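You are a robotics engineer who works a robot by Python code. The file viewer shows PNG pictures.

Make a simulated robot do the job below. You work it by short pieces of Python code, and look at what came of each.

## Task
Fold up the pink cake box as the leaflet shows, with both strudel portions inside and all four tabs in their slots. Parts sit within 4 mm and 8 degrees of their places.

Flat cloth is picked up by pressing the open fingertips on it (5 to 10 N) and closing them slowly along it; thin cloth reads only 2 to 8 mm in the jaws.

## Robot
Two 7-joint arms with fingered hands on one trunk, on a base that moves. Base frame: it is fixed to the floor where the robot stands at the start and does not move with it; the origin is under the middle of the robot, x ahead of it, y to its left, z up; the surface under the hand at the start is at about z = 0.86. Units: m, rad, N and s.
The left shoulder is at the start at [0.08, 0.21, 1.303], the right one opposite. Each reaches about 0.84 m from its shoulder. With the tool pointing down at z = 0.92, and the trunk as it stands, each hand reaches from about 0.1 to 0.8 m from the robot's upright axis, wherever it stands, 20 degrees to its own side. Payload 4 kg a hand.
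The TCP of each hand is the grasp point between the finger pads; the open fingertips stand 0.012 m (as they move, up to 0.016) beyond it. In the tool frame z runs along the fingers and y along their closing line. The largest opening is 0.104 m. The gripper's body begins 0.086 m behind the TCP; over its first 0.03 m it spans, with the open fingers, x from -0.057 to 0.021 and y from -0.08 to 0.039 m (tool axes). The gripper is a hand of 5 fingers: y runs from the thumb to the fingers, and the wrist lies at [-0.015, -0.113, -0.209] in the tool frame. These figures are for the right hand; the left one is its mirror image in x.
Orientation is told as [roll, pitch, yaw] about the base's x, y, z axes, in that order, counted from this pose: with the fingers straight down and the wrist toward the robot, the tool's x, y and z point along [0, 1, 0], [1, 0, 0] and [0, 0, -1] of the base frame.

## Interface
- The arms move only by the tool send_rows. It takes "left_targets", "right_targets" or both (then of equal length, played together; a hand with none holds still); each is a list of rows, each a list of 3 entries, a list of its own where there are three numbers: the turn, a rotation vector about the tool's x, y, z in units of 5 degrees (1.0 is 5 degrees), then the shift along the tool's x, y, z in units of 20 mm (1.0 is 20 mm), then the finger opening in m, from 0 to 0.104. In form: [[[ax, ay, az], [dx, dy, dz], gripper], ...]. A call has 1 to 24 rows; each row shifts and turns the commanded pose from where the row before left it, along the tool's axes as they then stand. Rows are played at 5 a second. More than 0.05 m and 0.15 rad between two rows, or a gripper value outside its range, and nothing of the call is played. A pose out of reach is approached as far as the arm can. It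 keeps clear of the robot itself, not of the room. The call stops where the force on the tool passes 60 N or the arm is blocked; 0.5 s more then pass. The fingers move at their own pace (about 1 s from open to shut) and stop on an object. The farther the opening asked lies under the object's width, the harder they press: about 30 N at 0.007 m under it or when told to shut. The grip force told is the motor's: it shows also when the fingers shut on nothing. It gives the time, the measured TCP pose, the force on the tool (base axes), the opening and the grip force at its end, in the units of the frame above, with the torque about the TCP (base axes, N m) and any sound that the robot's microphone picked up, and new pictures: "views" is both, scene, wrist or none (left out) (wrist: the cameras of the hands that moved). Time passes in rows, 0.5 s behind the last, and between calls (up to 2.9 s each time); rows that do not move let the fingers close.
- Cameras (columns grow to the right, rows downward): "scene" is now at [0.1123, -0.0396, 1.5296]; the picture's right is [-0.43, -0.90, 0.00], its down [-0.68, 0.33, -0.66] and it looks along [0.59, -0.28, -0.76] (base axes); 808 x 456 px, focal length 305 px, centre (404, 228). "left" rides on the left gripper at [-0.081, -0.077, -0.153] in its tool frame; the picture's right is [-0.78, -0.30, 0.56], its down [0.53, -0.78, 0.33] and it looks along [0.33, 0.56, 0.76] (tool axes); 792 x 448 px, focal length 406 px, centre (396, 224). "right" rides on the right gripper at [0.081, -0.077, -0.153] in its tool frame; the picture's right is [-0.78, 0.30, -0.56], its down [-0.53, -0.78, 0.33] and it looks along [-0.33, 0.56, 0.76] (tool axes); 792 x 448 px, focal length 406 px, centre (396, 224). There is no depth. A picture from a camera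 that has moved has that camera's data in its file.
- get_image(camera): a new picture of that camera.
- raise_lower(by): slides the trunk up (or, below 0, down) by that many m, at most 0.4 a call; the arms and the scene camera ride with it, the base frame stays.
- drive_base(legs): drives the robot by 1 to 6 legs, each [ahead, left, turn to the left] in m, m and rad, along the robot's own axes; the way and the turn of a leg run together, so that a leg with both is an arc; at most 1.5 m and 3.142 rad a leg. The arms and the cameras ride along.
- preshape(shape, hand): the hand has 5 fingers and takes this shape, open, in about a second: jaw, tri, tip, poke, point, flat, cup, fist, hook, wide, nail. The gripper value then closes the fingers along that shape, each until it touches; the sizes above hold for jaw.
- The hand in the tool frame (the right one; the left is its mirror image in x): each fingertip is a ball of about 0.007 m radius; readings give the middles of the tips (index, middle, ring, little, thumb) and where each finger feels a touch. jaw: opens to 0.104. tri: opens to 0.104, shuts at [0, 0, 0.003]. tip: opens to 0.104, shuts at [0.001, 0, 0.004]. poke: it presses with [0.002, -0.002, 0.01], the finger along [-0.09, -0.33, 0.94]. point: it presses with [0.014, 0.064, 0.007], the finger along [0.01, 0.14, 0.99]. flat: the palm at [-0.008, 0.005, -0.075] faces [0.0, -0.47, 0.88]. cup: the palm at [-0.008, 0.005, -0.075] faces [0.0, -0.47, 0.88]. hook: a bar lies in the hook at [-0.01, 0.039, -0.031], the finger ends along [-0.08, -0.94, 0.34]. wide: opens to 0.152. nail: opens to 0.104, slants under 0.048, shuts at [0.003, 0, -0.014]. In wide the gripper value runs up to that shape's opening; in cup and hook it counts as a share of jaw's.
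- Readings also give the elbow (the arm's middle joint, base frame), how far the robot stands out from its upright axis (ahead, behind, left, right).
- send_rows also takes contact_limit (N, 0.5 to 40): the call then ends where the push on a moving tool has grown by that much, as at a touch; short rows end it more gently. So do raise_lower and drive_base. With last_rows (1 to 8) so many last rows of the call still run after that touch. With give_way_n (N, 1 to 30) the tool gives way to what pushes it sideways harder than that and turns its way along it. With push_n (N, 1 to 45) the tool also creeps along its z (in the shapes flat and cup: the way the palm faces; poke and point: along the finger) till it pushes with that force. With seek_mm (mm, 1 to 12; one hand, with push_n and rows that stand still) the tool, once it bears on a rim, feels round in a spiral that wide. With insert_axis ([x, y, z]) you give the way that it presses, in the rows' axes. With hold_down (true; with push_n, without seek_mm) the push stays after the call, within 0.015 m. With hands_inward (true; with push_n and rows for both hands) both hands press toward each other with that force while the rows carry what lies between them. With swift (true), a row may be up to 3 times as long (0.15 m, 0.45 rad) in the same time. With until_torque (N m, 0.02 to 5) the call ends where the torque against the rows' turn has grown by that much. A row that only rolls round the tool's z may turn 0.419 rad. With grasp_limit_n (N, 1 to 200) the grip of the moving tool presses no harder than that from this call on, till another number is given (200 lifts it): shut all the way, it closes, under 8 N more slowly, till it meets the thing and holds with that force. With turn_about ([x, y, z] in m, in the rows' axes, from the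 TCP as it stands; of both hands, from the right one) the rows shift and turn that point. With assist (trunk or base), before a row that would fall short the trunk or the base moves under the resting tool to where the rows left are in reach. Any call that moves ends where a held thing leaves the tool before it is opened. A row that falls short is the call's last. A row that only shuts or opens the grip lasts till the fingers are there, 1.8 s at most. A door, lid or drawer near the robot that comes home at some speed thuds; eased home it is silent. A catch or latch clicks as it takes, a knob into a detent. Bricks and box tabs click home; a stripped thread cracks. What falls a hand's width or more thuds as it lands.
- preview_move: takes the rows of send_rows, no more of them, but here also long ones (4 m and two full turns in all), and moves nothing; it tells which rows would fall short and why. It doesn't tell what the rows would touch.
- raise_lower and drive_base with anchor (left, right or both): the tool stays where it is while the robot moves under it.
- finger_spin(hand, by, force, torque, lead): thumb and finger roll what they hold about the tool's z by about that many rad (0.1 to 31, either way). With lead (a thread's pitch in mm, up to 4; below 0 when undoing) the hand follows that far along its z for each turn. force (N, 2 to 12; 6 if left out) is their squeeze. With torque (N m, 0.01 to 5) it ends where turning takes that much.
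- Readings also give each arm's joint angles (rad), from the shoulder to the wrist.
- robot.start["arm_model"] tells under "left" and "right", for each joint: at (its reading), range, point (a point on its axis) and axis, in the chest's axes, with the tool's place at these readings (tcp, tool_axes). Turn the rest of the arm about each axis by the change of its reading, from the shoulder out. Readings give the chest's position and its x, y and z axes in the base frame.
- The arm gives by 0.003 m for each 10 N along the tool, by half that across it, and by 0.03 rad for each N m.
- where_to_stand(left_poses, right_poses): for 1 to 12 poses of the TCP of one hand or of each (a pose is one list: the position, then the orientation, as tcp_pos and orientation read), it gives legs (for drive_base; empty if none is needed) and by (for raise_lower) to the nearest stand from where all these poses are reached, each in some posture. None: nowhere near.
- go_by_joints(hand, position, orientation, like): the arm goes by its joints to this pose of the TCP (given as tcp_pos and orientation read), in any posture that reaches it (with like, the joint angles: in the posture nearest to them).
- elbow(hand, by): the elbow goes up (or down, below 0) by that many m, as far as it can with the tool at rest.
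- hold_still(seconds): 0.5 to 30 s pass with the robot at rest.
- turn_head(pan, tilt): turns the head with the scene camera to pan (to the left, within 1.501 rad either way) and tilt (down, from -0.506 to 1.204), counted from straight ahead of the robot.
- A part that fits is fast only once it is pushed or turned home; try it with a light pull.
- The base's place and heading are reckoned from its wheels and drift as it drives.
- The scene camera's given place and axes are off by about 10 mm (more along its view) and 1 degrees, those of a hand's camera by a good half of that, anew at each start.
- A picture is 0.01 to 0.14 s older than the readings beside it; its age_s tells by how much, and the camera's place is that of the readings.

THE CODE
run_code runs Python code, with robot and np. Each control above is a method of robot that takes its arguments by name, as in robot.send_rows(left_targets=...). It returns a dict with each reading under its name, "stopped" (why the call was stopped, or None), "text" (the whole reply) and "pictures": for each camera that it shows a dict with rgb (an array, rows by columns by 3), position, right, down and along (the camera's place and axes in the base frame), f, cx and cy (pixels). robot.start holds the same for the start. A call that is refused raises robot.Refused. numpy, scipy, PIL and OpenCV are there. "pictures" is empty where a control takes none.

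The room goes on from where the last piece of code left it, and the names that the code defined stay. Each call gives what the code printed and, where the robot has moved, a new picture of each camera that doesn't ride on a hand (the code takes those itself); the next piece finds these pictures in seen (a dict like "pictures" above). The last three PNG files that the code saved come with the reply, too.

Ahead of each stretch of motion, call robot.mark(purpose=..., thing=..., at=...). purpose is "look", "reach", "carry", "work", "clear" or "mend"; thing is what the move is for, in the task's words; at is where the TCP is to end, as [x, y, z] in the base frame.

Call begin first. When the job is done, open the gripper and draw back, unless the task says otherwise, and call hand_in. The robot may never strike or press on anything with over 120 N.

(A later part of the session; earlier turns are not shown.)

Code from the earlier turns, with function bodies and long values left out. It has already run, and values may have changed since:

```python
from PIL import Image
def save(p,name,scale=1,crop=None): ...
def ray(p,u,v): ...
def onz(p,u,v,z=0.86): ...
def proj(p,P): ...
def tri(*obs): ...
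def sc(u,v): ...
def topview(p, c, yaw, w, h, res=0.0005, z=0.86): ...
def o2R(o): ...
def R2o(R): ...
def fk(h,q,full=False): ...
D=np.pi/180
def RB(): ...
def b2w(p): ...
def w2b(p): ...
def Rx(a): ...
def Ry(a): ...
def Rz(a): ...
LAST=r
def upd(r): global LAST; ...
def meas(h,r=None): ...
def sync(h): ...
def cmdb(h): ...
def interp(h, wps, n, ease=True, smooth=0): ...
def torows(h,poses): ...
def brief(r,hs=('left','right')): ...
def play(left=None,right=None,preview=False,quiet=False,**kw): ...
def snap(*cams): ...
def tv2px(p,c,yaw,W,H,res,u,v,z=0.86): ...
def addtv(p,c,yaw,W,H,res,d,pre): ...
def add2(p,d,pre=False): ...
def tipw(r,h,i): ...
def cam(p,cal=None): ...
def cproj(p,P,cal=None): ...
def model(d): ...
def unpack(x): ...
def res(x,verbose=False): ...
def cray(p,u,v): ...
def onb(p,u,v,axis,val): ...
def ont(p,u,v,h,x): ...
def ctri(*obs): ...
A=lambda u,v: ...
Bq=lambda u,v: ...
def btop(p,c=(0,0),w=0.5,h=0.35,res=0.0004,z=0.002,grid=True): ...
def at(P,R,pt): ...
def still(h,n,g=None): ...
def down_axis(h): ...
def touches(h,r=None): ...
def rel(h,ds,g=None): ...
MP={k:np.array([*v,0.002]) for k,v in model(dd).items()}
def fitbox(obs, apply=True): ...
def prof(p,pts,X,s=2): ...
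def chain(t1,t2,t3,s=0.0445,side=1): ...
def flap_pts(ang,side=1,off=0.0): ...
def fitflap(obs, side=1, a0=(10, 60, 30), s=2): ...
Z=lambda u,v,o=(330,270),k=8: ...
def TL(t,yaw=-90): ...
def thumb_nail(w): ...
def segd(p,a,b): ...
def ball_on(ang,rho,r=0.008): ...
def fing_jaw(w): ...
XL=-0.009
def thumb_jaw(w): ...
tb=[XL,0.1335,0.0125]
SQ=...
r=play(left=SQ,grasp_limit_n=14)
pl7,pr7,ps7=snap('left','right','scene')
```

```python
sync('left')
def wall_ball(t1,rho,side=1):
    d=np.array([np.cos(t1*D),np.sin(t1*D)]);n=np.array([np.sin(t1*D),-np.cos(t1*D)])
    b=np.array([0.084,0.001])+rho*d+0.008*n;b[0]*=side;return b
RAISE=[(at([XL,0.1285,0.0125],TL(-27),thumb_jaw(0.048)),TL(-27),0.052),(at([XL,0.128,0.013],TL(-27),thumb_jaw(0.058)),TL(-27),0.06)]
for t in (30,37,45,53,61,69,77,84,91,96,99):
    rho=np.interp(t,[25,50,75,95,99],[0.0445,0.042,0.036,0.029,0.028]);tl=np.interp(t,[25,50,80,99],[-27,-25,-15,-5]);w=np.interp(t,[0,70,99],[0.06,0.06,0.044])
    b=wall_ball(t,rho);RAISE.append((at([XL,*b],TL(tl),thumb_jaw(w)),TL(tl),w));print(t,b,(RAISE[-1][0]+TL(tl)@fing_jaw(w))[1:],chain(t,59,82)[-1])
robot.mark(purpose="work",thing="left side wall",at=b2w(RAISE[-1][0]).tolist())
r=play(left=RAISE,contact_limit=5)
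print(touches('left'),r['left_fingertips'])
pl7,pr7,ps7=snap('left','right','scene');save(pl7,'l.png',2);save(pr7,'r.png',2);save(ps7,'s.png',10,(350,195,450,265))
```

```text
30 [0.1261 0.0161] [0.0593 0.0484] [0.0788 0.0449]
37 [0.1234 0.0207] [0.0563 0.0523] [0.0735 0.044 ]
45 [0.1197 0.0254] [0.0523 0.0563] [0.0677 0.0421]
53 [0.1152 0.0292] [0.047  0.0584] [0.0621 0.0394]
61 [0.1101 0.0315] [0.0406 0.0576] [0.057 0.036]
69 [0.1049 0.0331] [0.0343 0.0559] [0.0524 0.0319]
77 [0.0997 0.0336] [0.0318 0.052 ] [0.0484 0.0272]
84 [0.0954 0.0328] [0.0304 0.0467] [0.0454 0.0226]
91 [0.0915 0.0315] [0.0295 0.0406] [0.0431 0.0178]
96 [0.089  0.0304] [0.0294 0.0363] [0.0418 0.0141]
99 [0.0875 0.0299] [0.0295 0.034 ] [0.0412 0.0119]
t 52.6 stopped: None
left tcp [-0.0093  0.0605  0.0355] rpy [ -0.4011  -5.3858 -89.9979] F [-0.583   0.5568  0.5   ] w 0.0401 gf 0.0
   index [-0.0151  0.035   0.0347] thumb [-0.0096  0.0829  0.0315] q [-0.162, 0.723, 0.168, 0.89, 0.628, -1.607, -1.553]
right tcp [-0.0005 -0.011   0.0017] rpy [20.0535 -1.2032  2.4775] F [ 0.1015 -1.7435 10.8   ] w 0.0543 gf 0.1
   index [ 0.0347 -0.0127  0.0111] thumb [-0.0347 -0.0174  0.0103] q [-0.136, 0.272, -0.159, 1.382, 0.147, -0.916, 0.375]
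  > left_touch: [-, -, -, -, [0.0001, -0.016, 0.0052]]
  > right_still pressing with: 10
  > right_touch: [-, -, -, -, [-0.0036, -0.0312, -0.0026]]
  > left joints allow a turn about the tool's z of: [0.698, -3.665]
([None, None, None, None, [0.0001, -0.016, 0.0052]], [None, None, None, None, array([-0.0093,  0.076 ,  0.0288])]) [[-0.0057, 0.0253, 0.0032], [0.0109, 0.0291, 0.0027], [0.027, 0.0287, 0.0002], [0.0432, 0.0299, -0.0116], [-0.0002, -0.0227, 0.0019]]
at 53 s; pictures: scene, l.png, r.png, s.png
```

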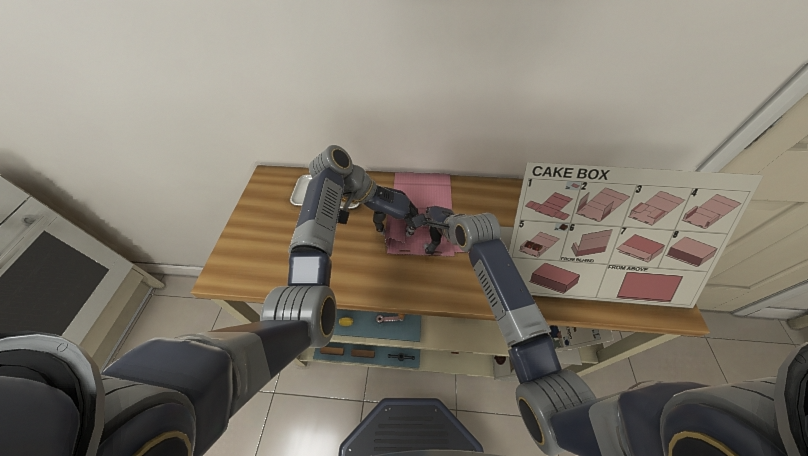

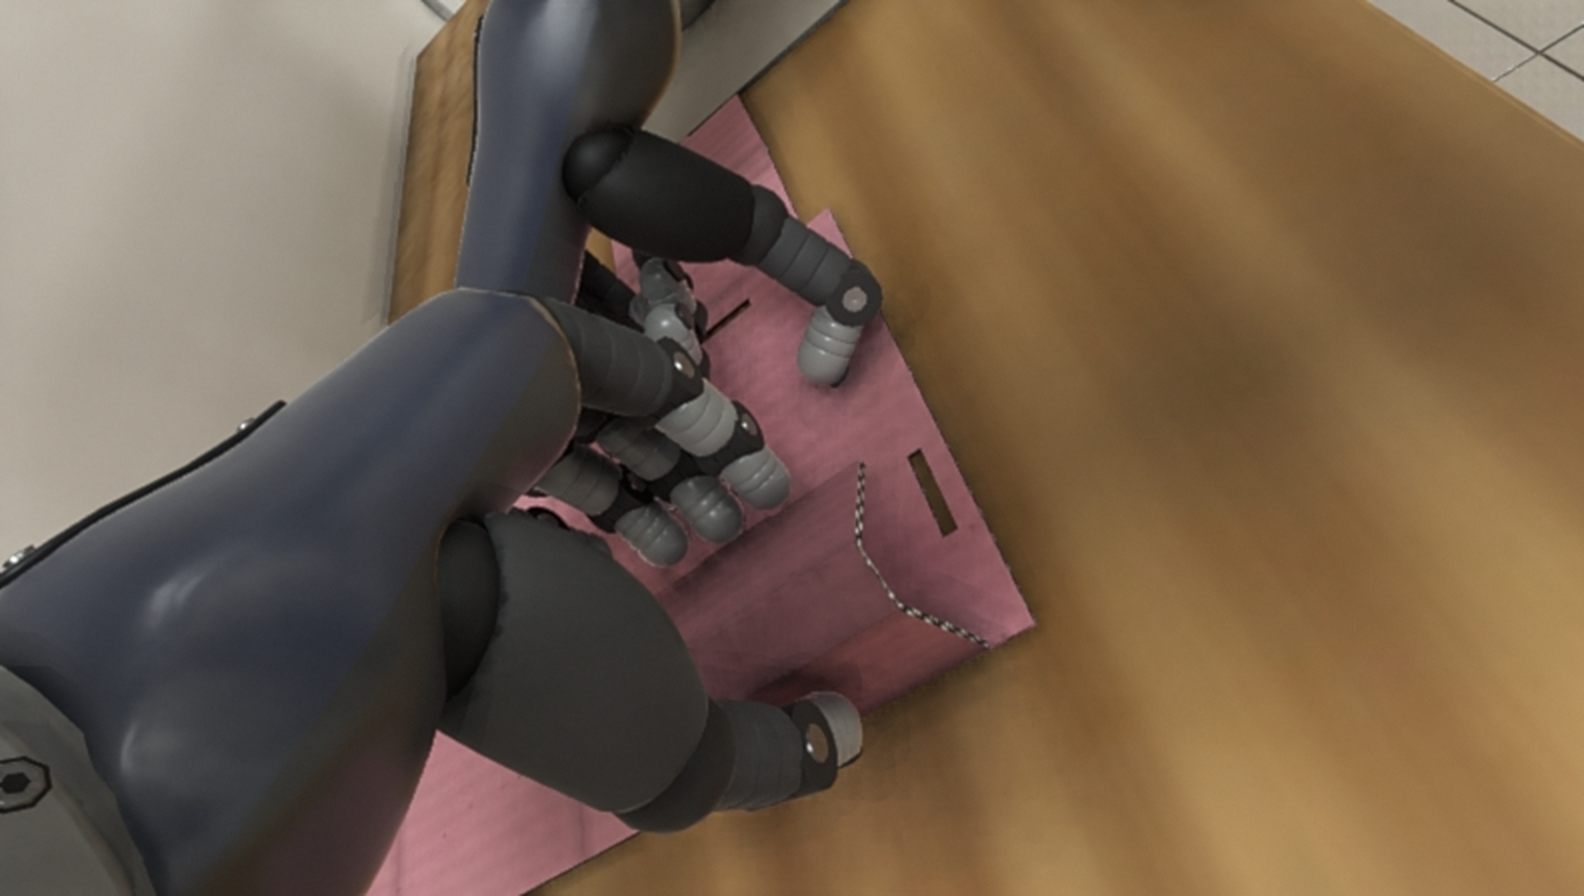

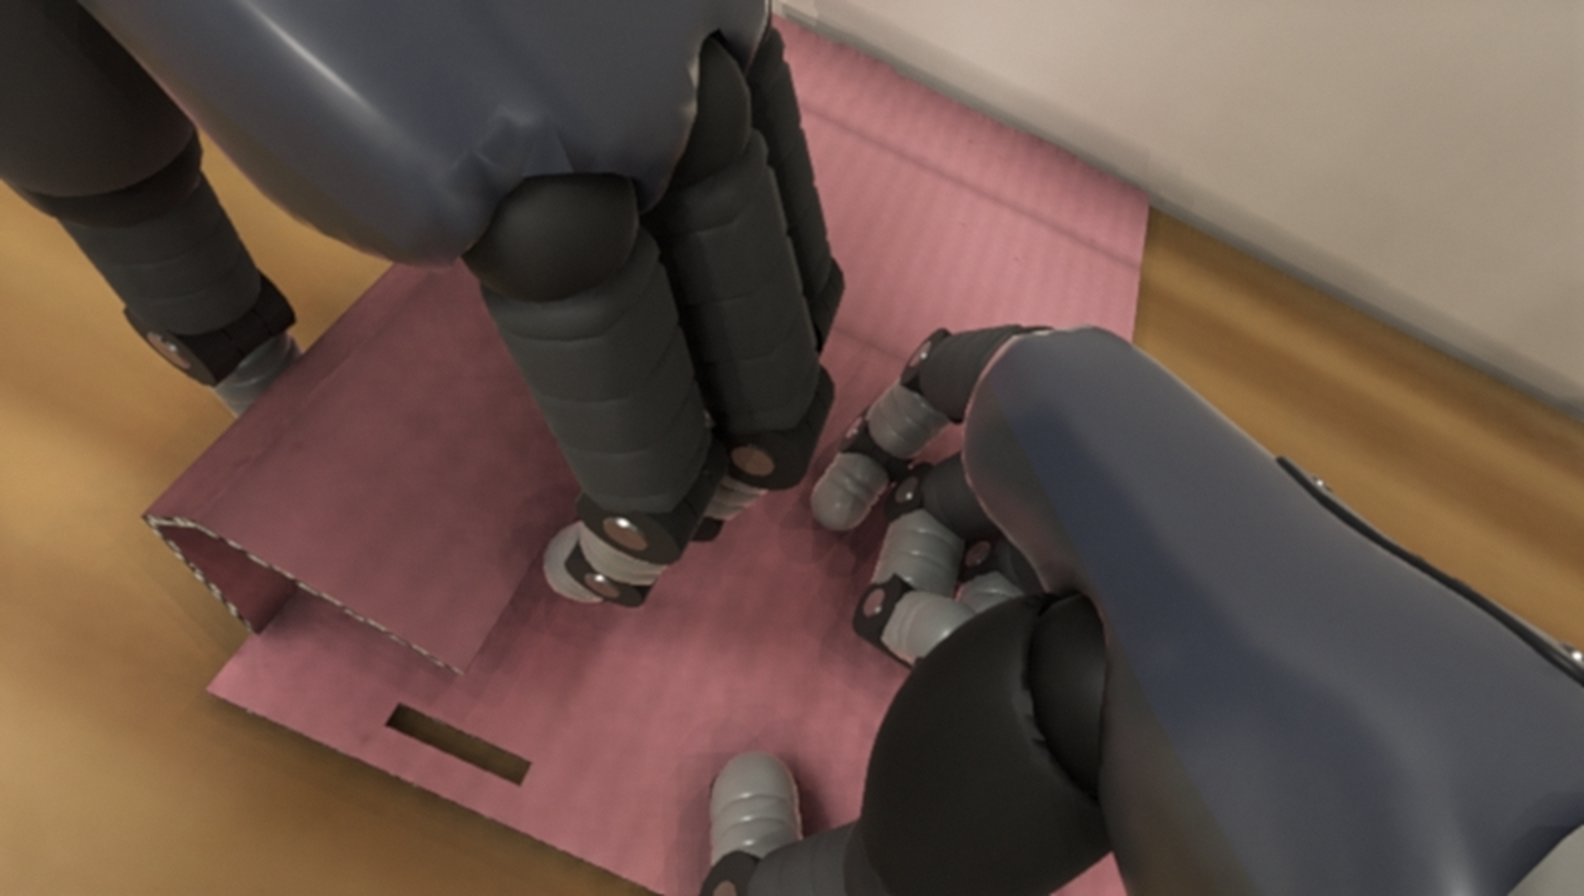

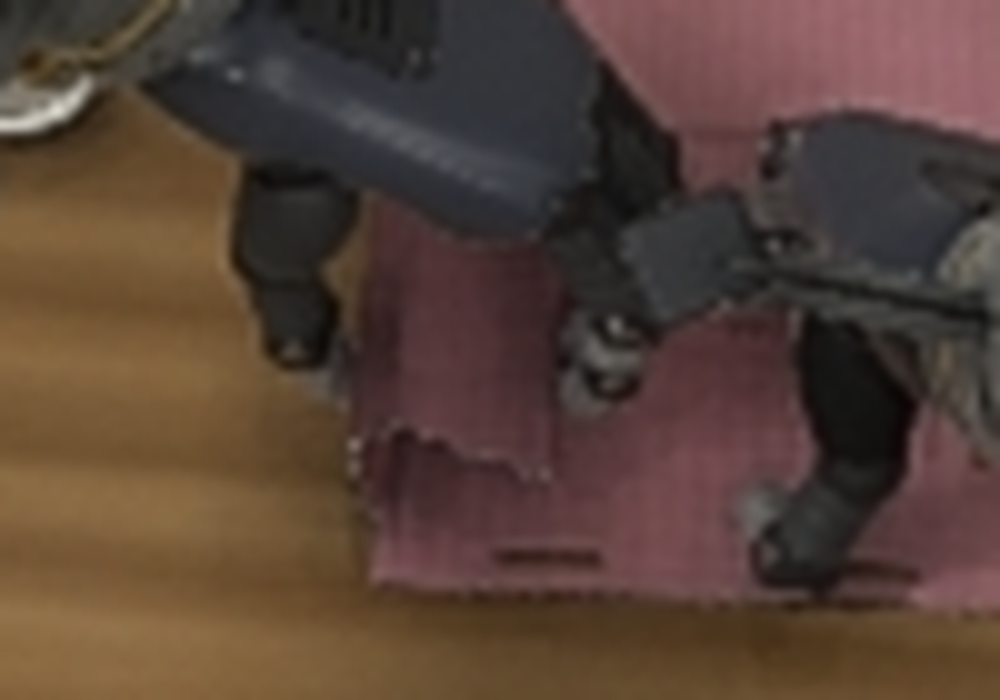

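```python
a=fitflap([(pl7,[('FL',1035,625),('LRF',988,646),('SFL',932,493),('FR',829,209),('c2f',900,606),('c3f',859,542),('ef',862,463)]),(pr7,[('FL',207,690),('SFL',459,744),('LRF',259,633),('TR',1150,196),('c2f',146,517),('c3f',196,524),('ef',461,673)])],a0=(100,50,80))
```

```text
angles [84.9 54.4 76.4] +- [0.3 1.1 1.1] cost 40.0 shifts [array([0.0021, 0.0004, 0.0018]), array([ 0.0011, -0.0005, -0.0003])]
[[0.084, 0.001], [0.0879, 0.0453], [0.0768, 0.0549], [0.0407, 0.0289]]
at 53 s; pictures: none, as the robot has not moved
```

```python
from PIL import ImageDraw
def overlay(p,name,k=4,crop=None,lines=(),balls=(),pts=()):
    crop=crop or (0,0,p['rgb'].shape[1],p['rgb'].shape[0])
    im=Image.fromarray(p['rgb']).crop(crop);im=im.resize((im.width*k,im.height*k),Image.LANCZOS);d=ImageDraw.Draw(im)
    f=lambda P:tuple((cproj(p,b2w(P))-np.array(crop[:2]))*k)
    for L in lines: d.line([f(P) for P in L],fill=(0,255,0),width=1)
    for P in balls:
        u,v=f(P);o,M,ff,_=cam(p);rr=0.007*ff/((b2w(P)-o)@M[:,2])*k;d.ellipse([u-rr,v-rr,u+rr,v+rr],outline=(0,255,255))
    for P in pts:
        u,v=f(P);d.ellipse([u-3,v-3,u+3,v+3],fill=(255,255,0))
    im.save(name)
def flaplines(a,side=1):
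    F=flap_pts(a,side);return [[F[n+s] for n in ('c1','c2','c3','e')] for s in 'fb']+[[F[n+'f'],F[n+'b']] for n in ('c1','c2','c3','e')]
BASEL=[[MP['FL'],MP['FR'],MP['TR'],MP['TL'],MP['FL']]]+[[[x,s*y,0.002] for x,y in ((-.0137,.0674),(-.0137,.0717),(.0137,.0717),(.0137,.0674),(-.0137,.0674))] for s in (1,-1)]+[[[x,s*y,0.002] for x,y in ((-.048,.026),(-.048,.0537),(-.0437,.0537),(-.0437,.026),(-.048,.026))] for s in (1,-1)]
def tipsb(h,r=None):
    r=r or LAST;p,R=meas(h,r);return [p+R@np.array(t) for t in r[h+'_fingertips']]
overlay(pl7,'l.png',6,(320,180,540,420),flaplines(a)+BASEL,tipsb('left'))
overlay(pr7,'r.png',4,(40,100,360,400),flaplines(a)+BASEL,tipsb('left'))
print(LAST['text'])
```

```text
clock: 52.6
left_tcp_pos: [0.5553, -0.3479, 0.8955]
left_orientation: [-0.007, -0.094, -1.86]
left_wrist_force: [-0.4, 0.7, 0.5]
left_torque: [0.02, -0.02, -0.01]
left_width: 0.0401
left_gripper_force: 0.0
left_shape: jaw
left_fingertips: [[-0.0057, 0.0253, 0.0032], [0.0109, 0.0291, 0.0027], [0.027, 0.0287, 0.0002], [0.0432, 0.0299, -0.0116], [-0.0002, -0.0227, 0.0019]]
left_touch: [-, -, -, -, [0.0001, -0.016, 0.0052]]
left_joint angles: [-0.162, 0.723, 0.168, 0.89, 0.628, -1.607, -1.553]
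left_elbow: [0.3175, -0.1444, 1.0605]
right_tcp_pos: [0.5434, -0.419, 0.8617]
right_orientation: [0.35, -0.021, -0.246]
right_wrist_force: [-0.4, -1.7, 10.8]
right_still pressing with: 10
right_torque: [0.01, 0.27, 0.0]
right_width: 0.0543
right_gripper_force: 0.1
right_shape: nail
right_fingertips: [[0.0, 0.0353, -0.0092], [-0.0099, -0.0041, -0.0473], [-0.0249, -0.0066, -0.0548], [-0.0358, -0.0088, -0.0614], [-0.0014, -0.0343, -0.0104]]
right_touch: [-, -, -, -, [-0.0036, -0.0312, -0.0026]]
right_joint angles: [-0.136, 0.272, -0.159, 1.382, 0.147, -0.916, 0.375]
right_elbow: [0.1106, -0.4876, 1.0066]
left joints allow a turn about the tool's z of: [0.698, -3.665]
trunk travel left (down, up): [-0.678, 0.162]
robot x, y, heading: [0.0217, -0.2542, -0.248]
stands out: [0.613, 0.27, 0.284, 0.283]
chest position: [0.0244, -0.2551, 1.302]
chest axes: [[0.97, -0.2431, -0.0016], [0.2431, 0.97, 0.0], [0.0016, -0.0004, 1.0]]
head pan, tilt: [0.002, 0.948]
at 53 s; pictures: l.png, r.png
```

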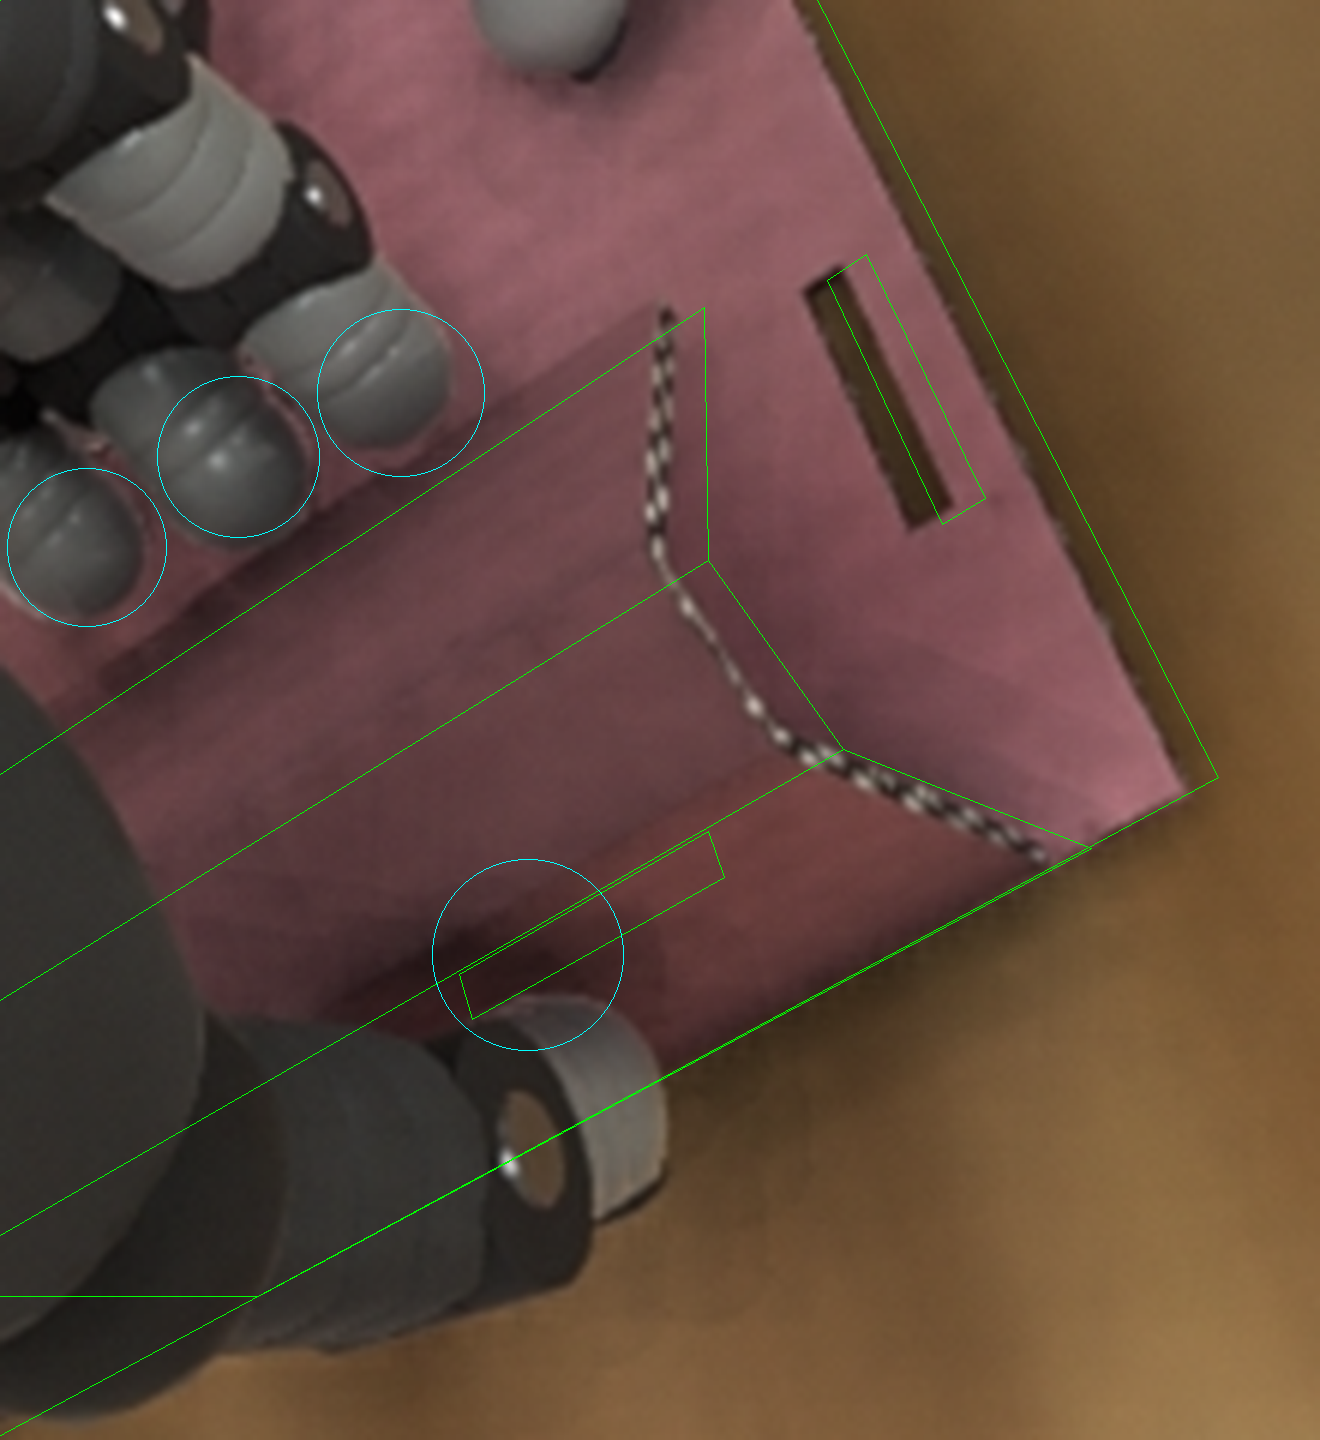

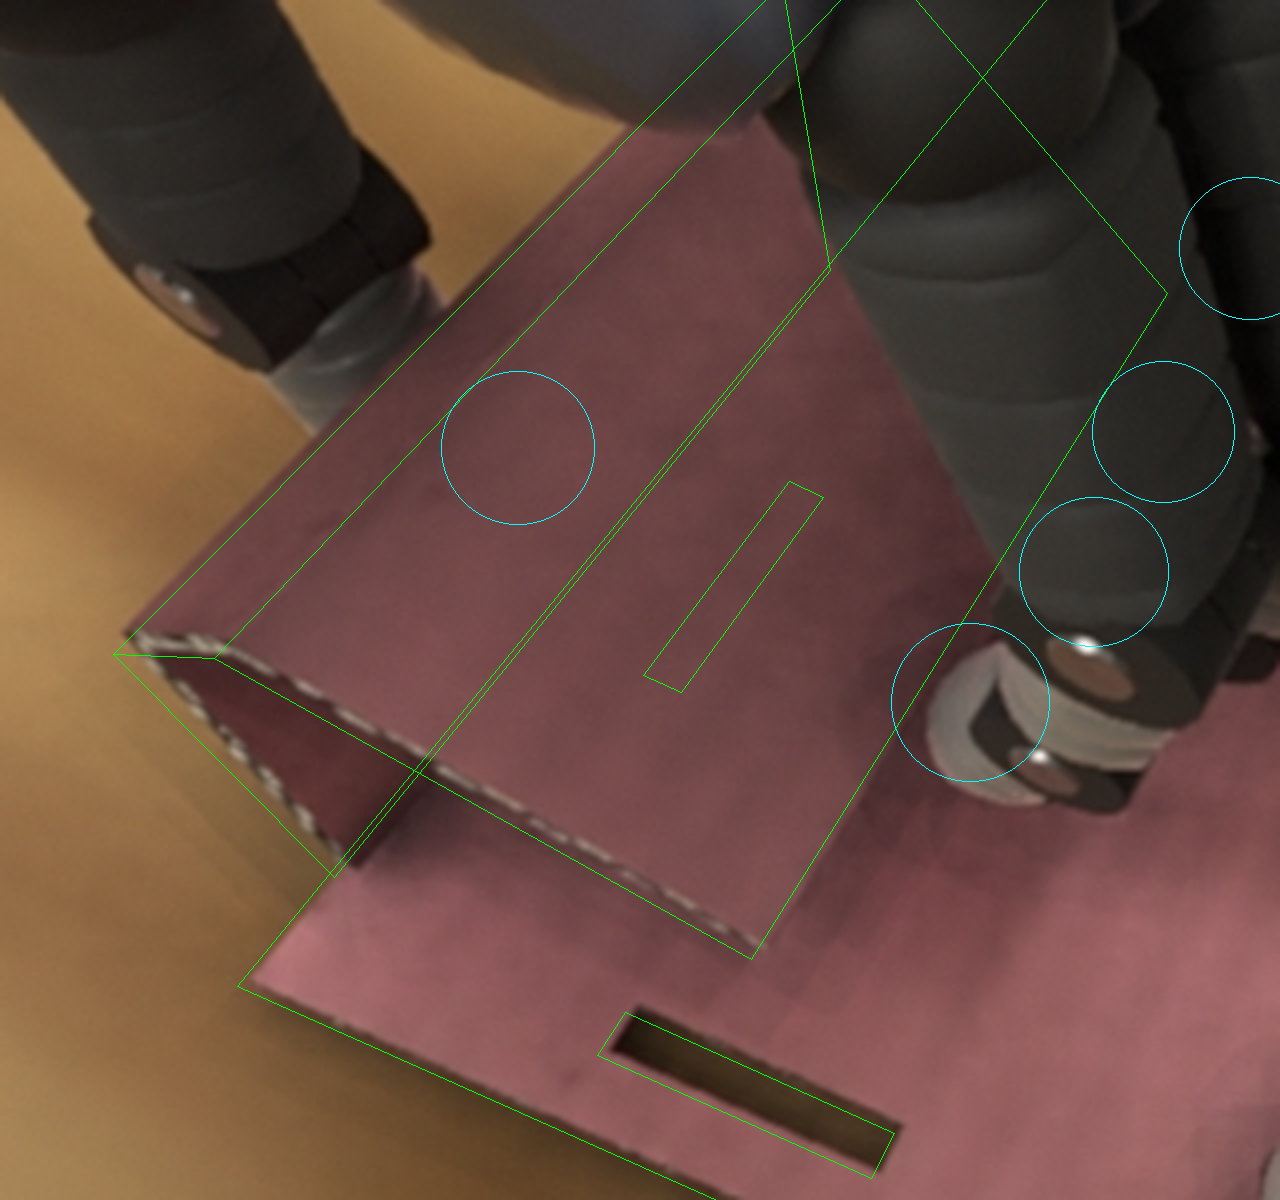

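```python
r=upd(robot.hold_still(seconds=0.5));brief(r);print(r['left_fingertips'],touches('left'))
pl8,pr8=snap('left','right')
overlay(pl8,'l.png',6,(320,180,540,420),flaplines(a)+BASEL,tipsb('left'))
overlay(pr8,'r.png',4,(40,100,360,400),flaplines(a)+BASEL,tipsb('left'))
print(pl7['age_s'],pl8['age_s'])
```

```text
t 53.7 stopped: None
left tcp [-0.0108  0.0616  0.0349] rpy [ -0.4584  -4.6983 -89.9979] F [ 0.2511  0.9094 -0.4   ] w 0.0371 gf 0.1
   index [-0.0171  0.0388  0.0337] thumb [-0.0105  0.0826  0.0311] q [-0.162, 0.721, 0.164, 0.894, 0.623, -1.609, -1.55]
right tcp [-0.0003 -0.011   0.0017] rpy [20.1108 -1.2605  2.4775] F [ 0.2361 -1.4947  9.7   ] w 0.0542 gf 0.2
   index [ 0.0349 -0.0126  0.0111] thumb [-0.0354 -0.017   0.0106] q [-0.136, 0.272, -0.159, 1.382, 0.147, -0.915, 0.375]
  > left_mean force: [0.0, 0.85, -0.47]
  > left_touch: [-, -, -, -, [0.0002, -0.0147, 0.0049]]
  > right_mean force: [-0.92, -1.77, 10.12]
  > right_still pressing with: 10
  > right_touch: [-, -, -, -, [-0.0034, -0.0304, -0.0018]]
[[-0.0063, 0.0227, 0.0031], [0.0113, 0.0249, 0.0027], [0.0265, 0.0247, 0.0007], [0.0427, 0.0278, -0.0117], [0.0003, -0.0212, 0.0021]] ([None, None, None, None, [0.0002, -0.0147, 0.0049]], [None, None, None, None, array([-0.0107,  0.0759,  0.0288])])
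0.021 0.018
at 54 s; pictures: scene, l.png, r.png
```

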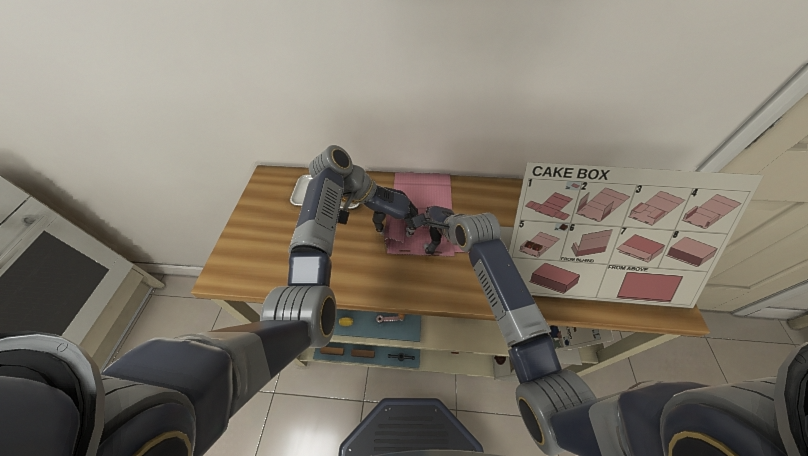

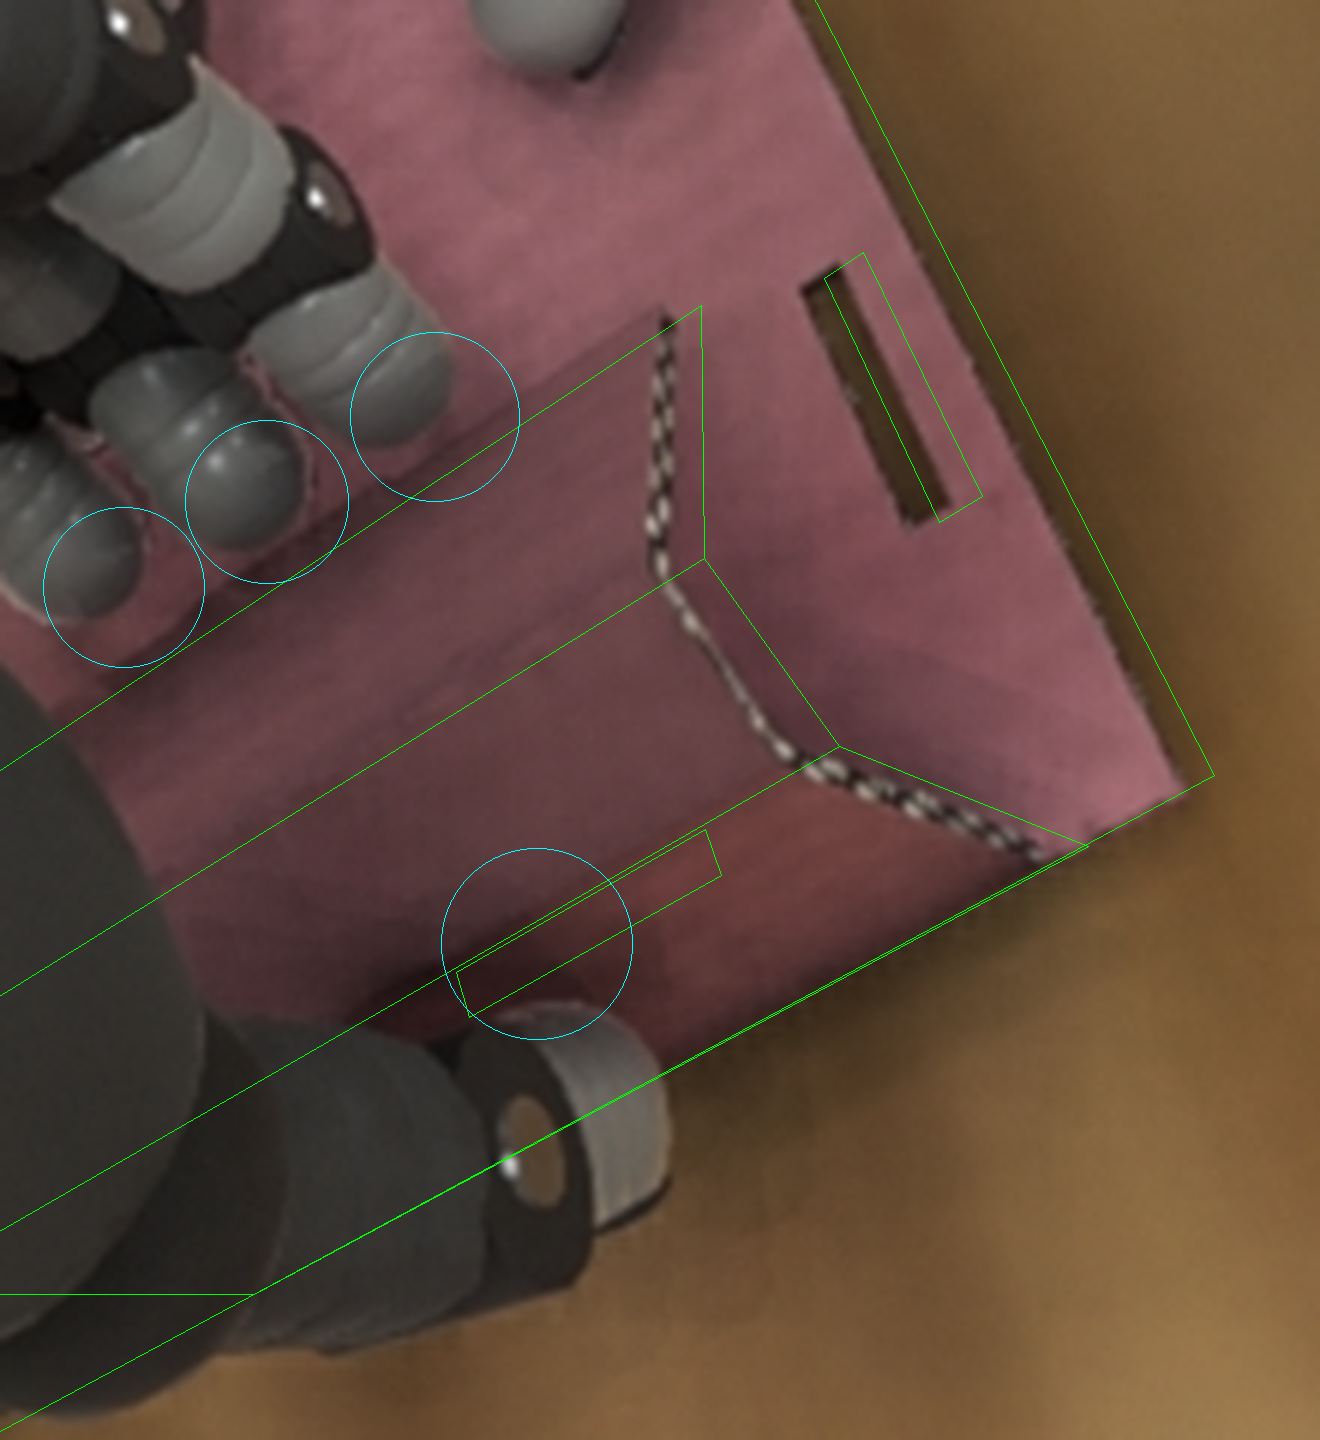

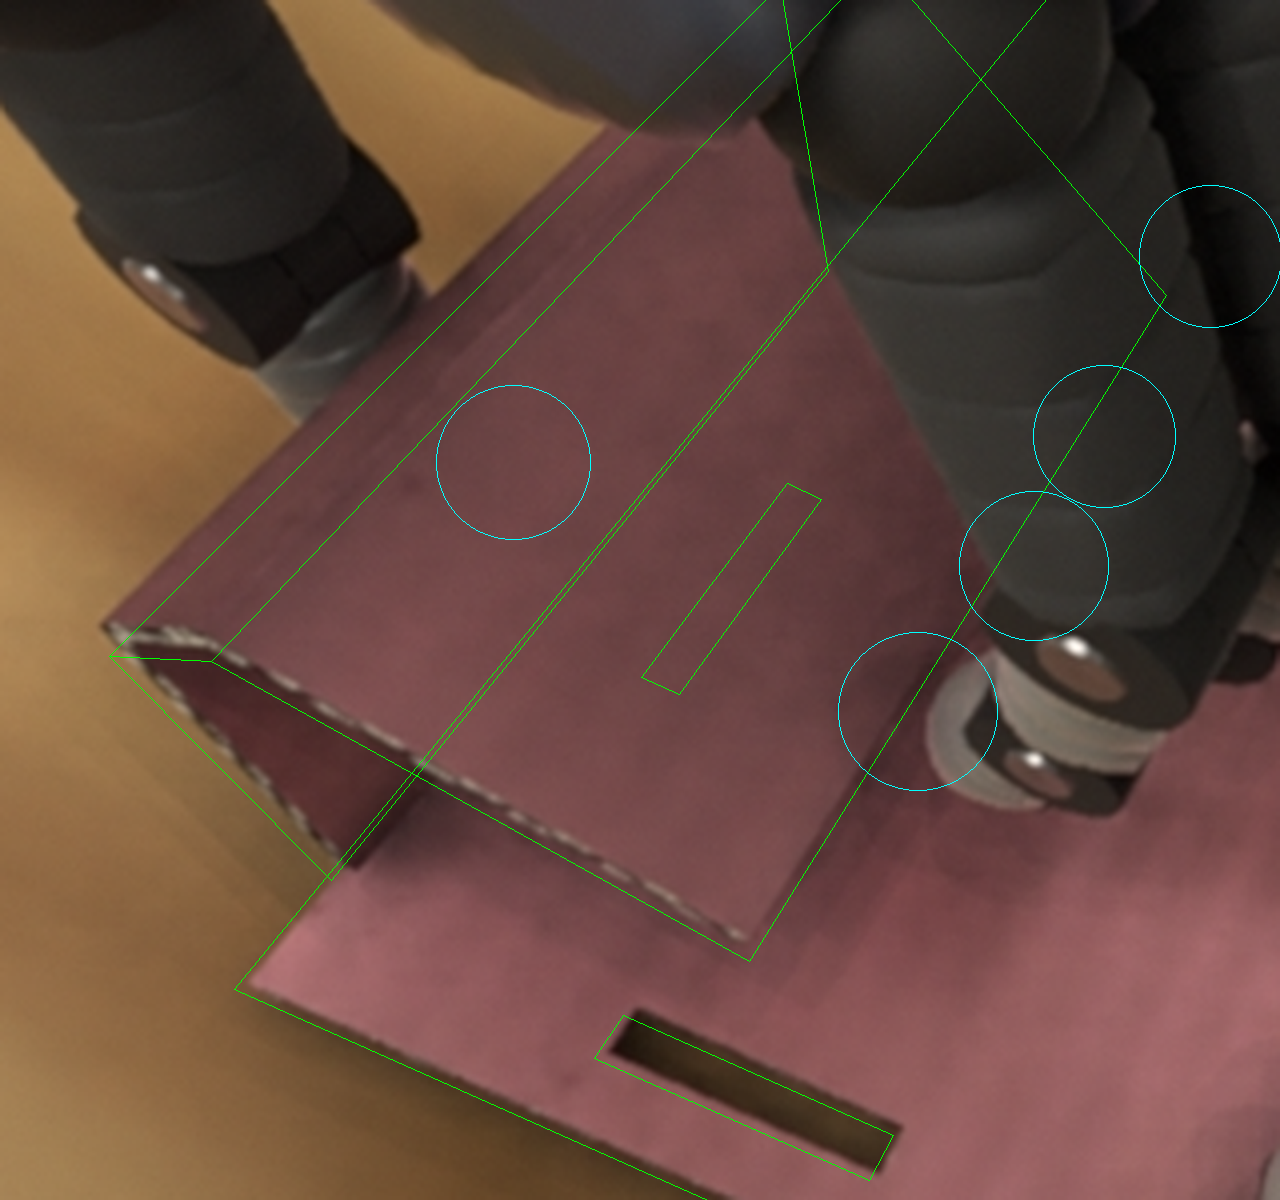

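```python
ims=[]
for i in range(6):
    g=robot.get_image(camera='left');p=g['pictures']['left'];print(g['text'],g.get('taken'))
    ims.append(p['rgb'][180:430,320:540])
Image.fromarray(np.vstack([np.hstack(ims[:3]),np.hstack(ims[3:])])).resize((1320,1000),Image.LANCZOS).save('l.png')
```

```text
taken 
taken 
taken 
taken 
taken 
taken
at 54 s; pictures: l.png
```

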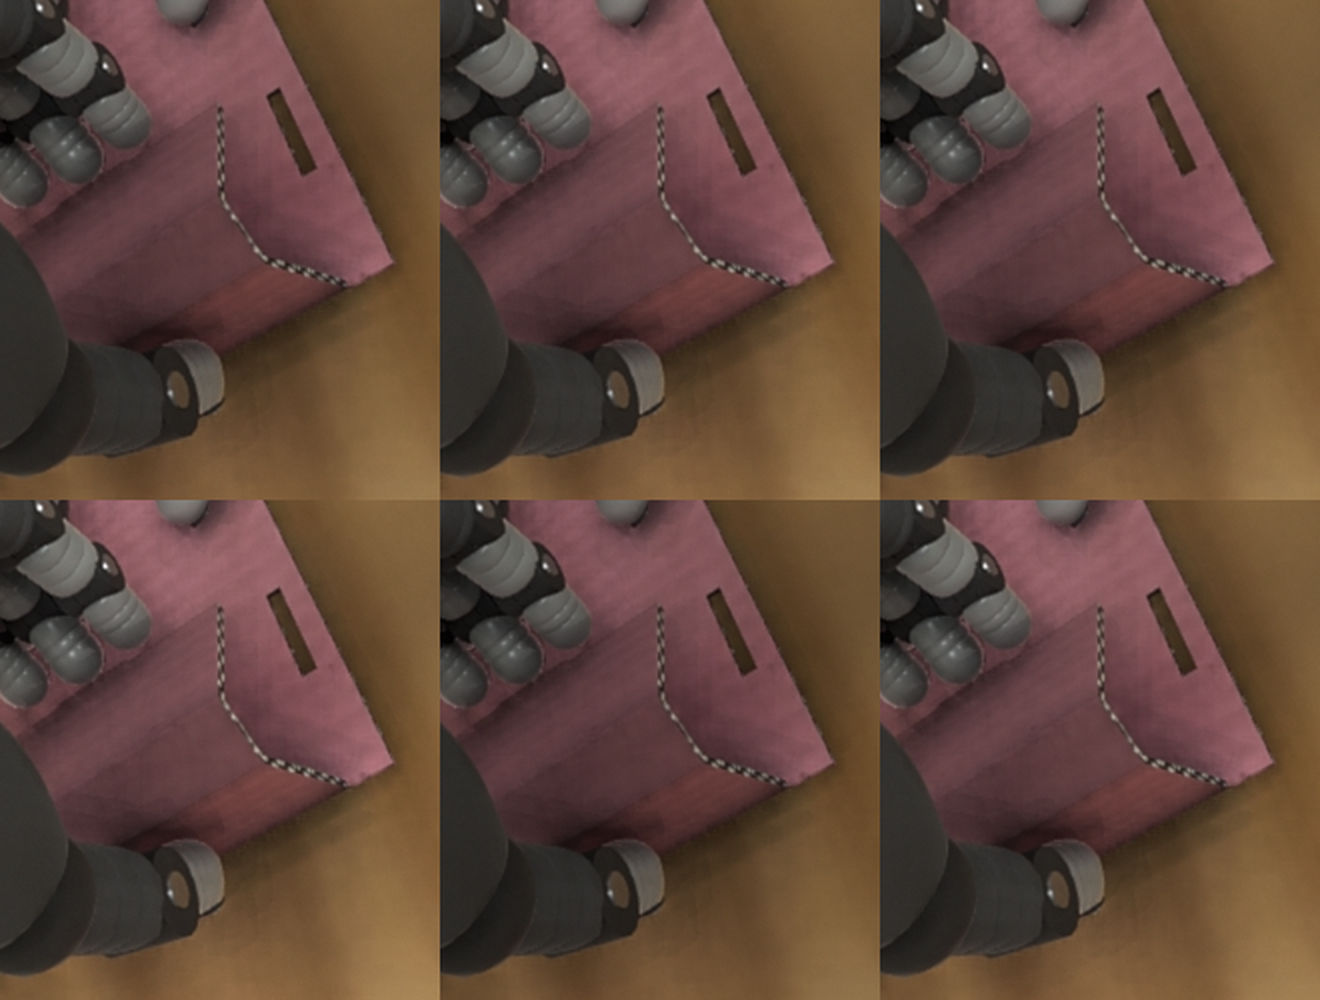

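```python
def two_ball(tb,fb,X,side=1):
    # left hand (side=1): thumb ball tb, finger ball fb in (Y,z)
    tb=np.array(tb);fb=np.array(fb);d=fb-tb;tl=np.arctan2(-d[1],-d[0])/D;w=np.linalg.norm(d)-0.0145
    R=TL(tl);return (at([X,*((tb+fb)/2)],R,[0,0,0.003]),R,w)
def inner_ball(ang,s):
    c=chain(*ang,s=s)[-1];ph=sum(ang)*D;return c+0.008*np.array([np.sin(ph),-np.cos(ph)])
sync('left')
TUCK=[two_ball((0.088,0.031),(0.034,0.041),XL)]
for dl,s,zt in ((0,0.026,0.030),(4,0.0265,0.029),(8,0.027,0.028),(12,0.0275,0.027),(16,0.028,0.026),(20,0.0285,0.025),(23,0.029,0.024),(25,0.029,0.0235)):
    fb=inner_ball((100,54+dl,76+dl),s);tb=wall_ball(100,zt-0.002);TUCK.append(two_ball(tb,fb,XL));print(tb,fb,TUCK[-1][2],R2o(TUCK[-1][1])/D)
TUCK+=[(TUCK[-1][0],TUCK[-1][1],0.013)]*2
robot.mark(purpose="work",thing="left inner wall and its tab",at=b2w(TUCK[-1][0]).tolist())
r=play(left=TUCK,grasp_limit_n=6,contact_limit=7)
print(touches('left'),r['left_fingertips'])
pl7,pr7,ps7=snap('left','right','scene');save(pl7,'l.png',2);save(pr7,'r.png',2);save(ps7,'s.png',10,(350,195,450,265))
```

```text
[0.087 0.03 ] [0.0402 0.0365] 0.03275007239179954 [  0.      -7.9429 -90.    ]
[0.0872 0.029 ] [0.0418 0.0321] 0.030981140171506376 [  0.      -3.9307 -90.    ]
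[0.0874 0.028 ] [0.044 0.028] 0.028861755139793506 [  0.       0.0522 -90.    ]
[0.0875 0.027 ] [0.0467 0.0242] 0.026398106317622842 [  0.       4.0082 -90.    ]
[0.0877 0.026 ] [0.05   0.0208] 0.023599058290652286 [  0.       7.9389 -90.    ]
[0.0879 0.025 ] [0.0537 0.0179] 0.020476110520152385 [  0.      11.8448 -90.    ]
[0.0881 0.0241] [0.0567 0.0159] 0.017928254373462293 [  0.      14.5359 -90.    ]
[0.0881 0.0236] [0.0587 0.0151] 0.0160972011842482 [  0.     15.994 -90.   ]
t 57.4 stopped: None
left tcp [-0.0091  0.0714  0.0238] rpy [  0.1719  15.6417 -89.9979] F [0.6344 1.0235 1.4   ] w 0.0203 gf 5.7
   index [-0.0152  0.0588  0.0165] thumb [-0.0095  0.0876  0.0262] q [-0.225, 0.757, 0.005, 0.899, 0.363, -1.585, -1.375]
right tcp [-0.0004 -0.0107  0.0015] rpy [20.1108 -1.2605  2.4775] F [ 0.1221 -1.1114 10.4   ] w 0.0542 gf 0.0
   index [ 0.0348 -0.0123  0.0109] thumb [-0.0354 -0.0167  0.0104] q [-0.138, 0.272, -0.159, 1.382, 0.147, -0.913, 0.377]
  > left_mean force: [0.25, 1.19, 1.47]
  > left_touch: [[-0.0056, 0.0079, 0.0042], -, -, -, [-0.0008, -0.0103, 0.0005]]
  > right_mean force: [-0.46, -1.28, 10.08]
  > right_still pressing with: 10
  > right_touch: [-, -, -, -, [-0.0048, -0.031, -0.0028]]
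  > left joints allow a turn about the tool's z of: [0.698, -2.094]
([[-0.0056, 0.0079, 0.0042], None, None, None, [-0.0008, -0.0103, 0.0005]], [array([-0.0146,  0.065 ,  0.0176]), None, None, None, array([-0.0098,  0.0815,  0.0261])]) [[-0.0062, 0.0141, 0.0036], [0.0111, 0.0142, 0.0031], [0.0274, 0.0144, -0.0002], [0.0433, 0.0132, -0.0119], [-0.0005, -0.0162, 0.002]]
at 58 s; pictures: scene, l.png, r.png, s.png
```

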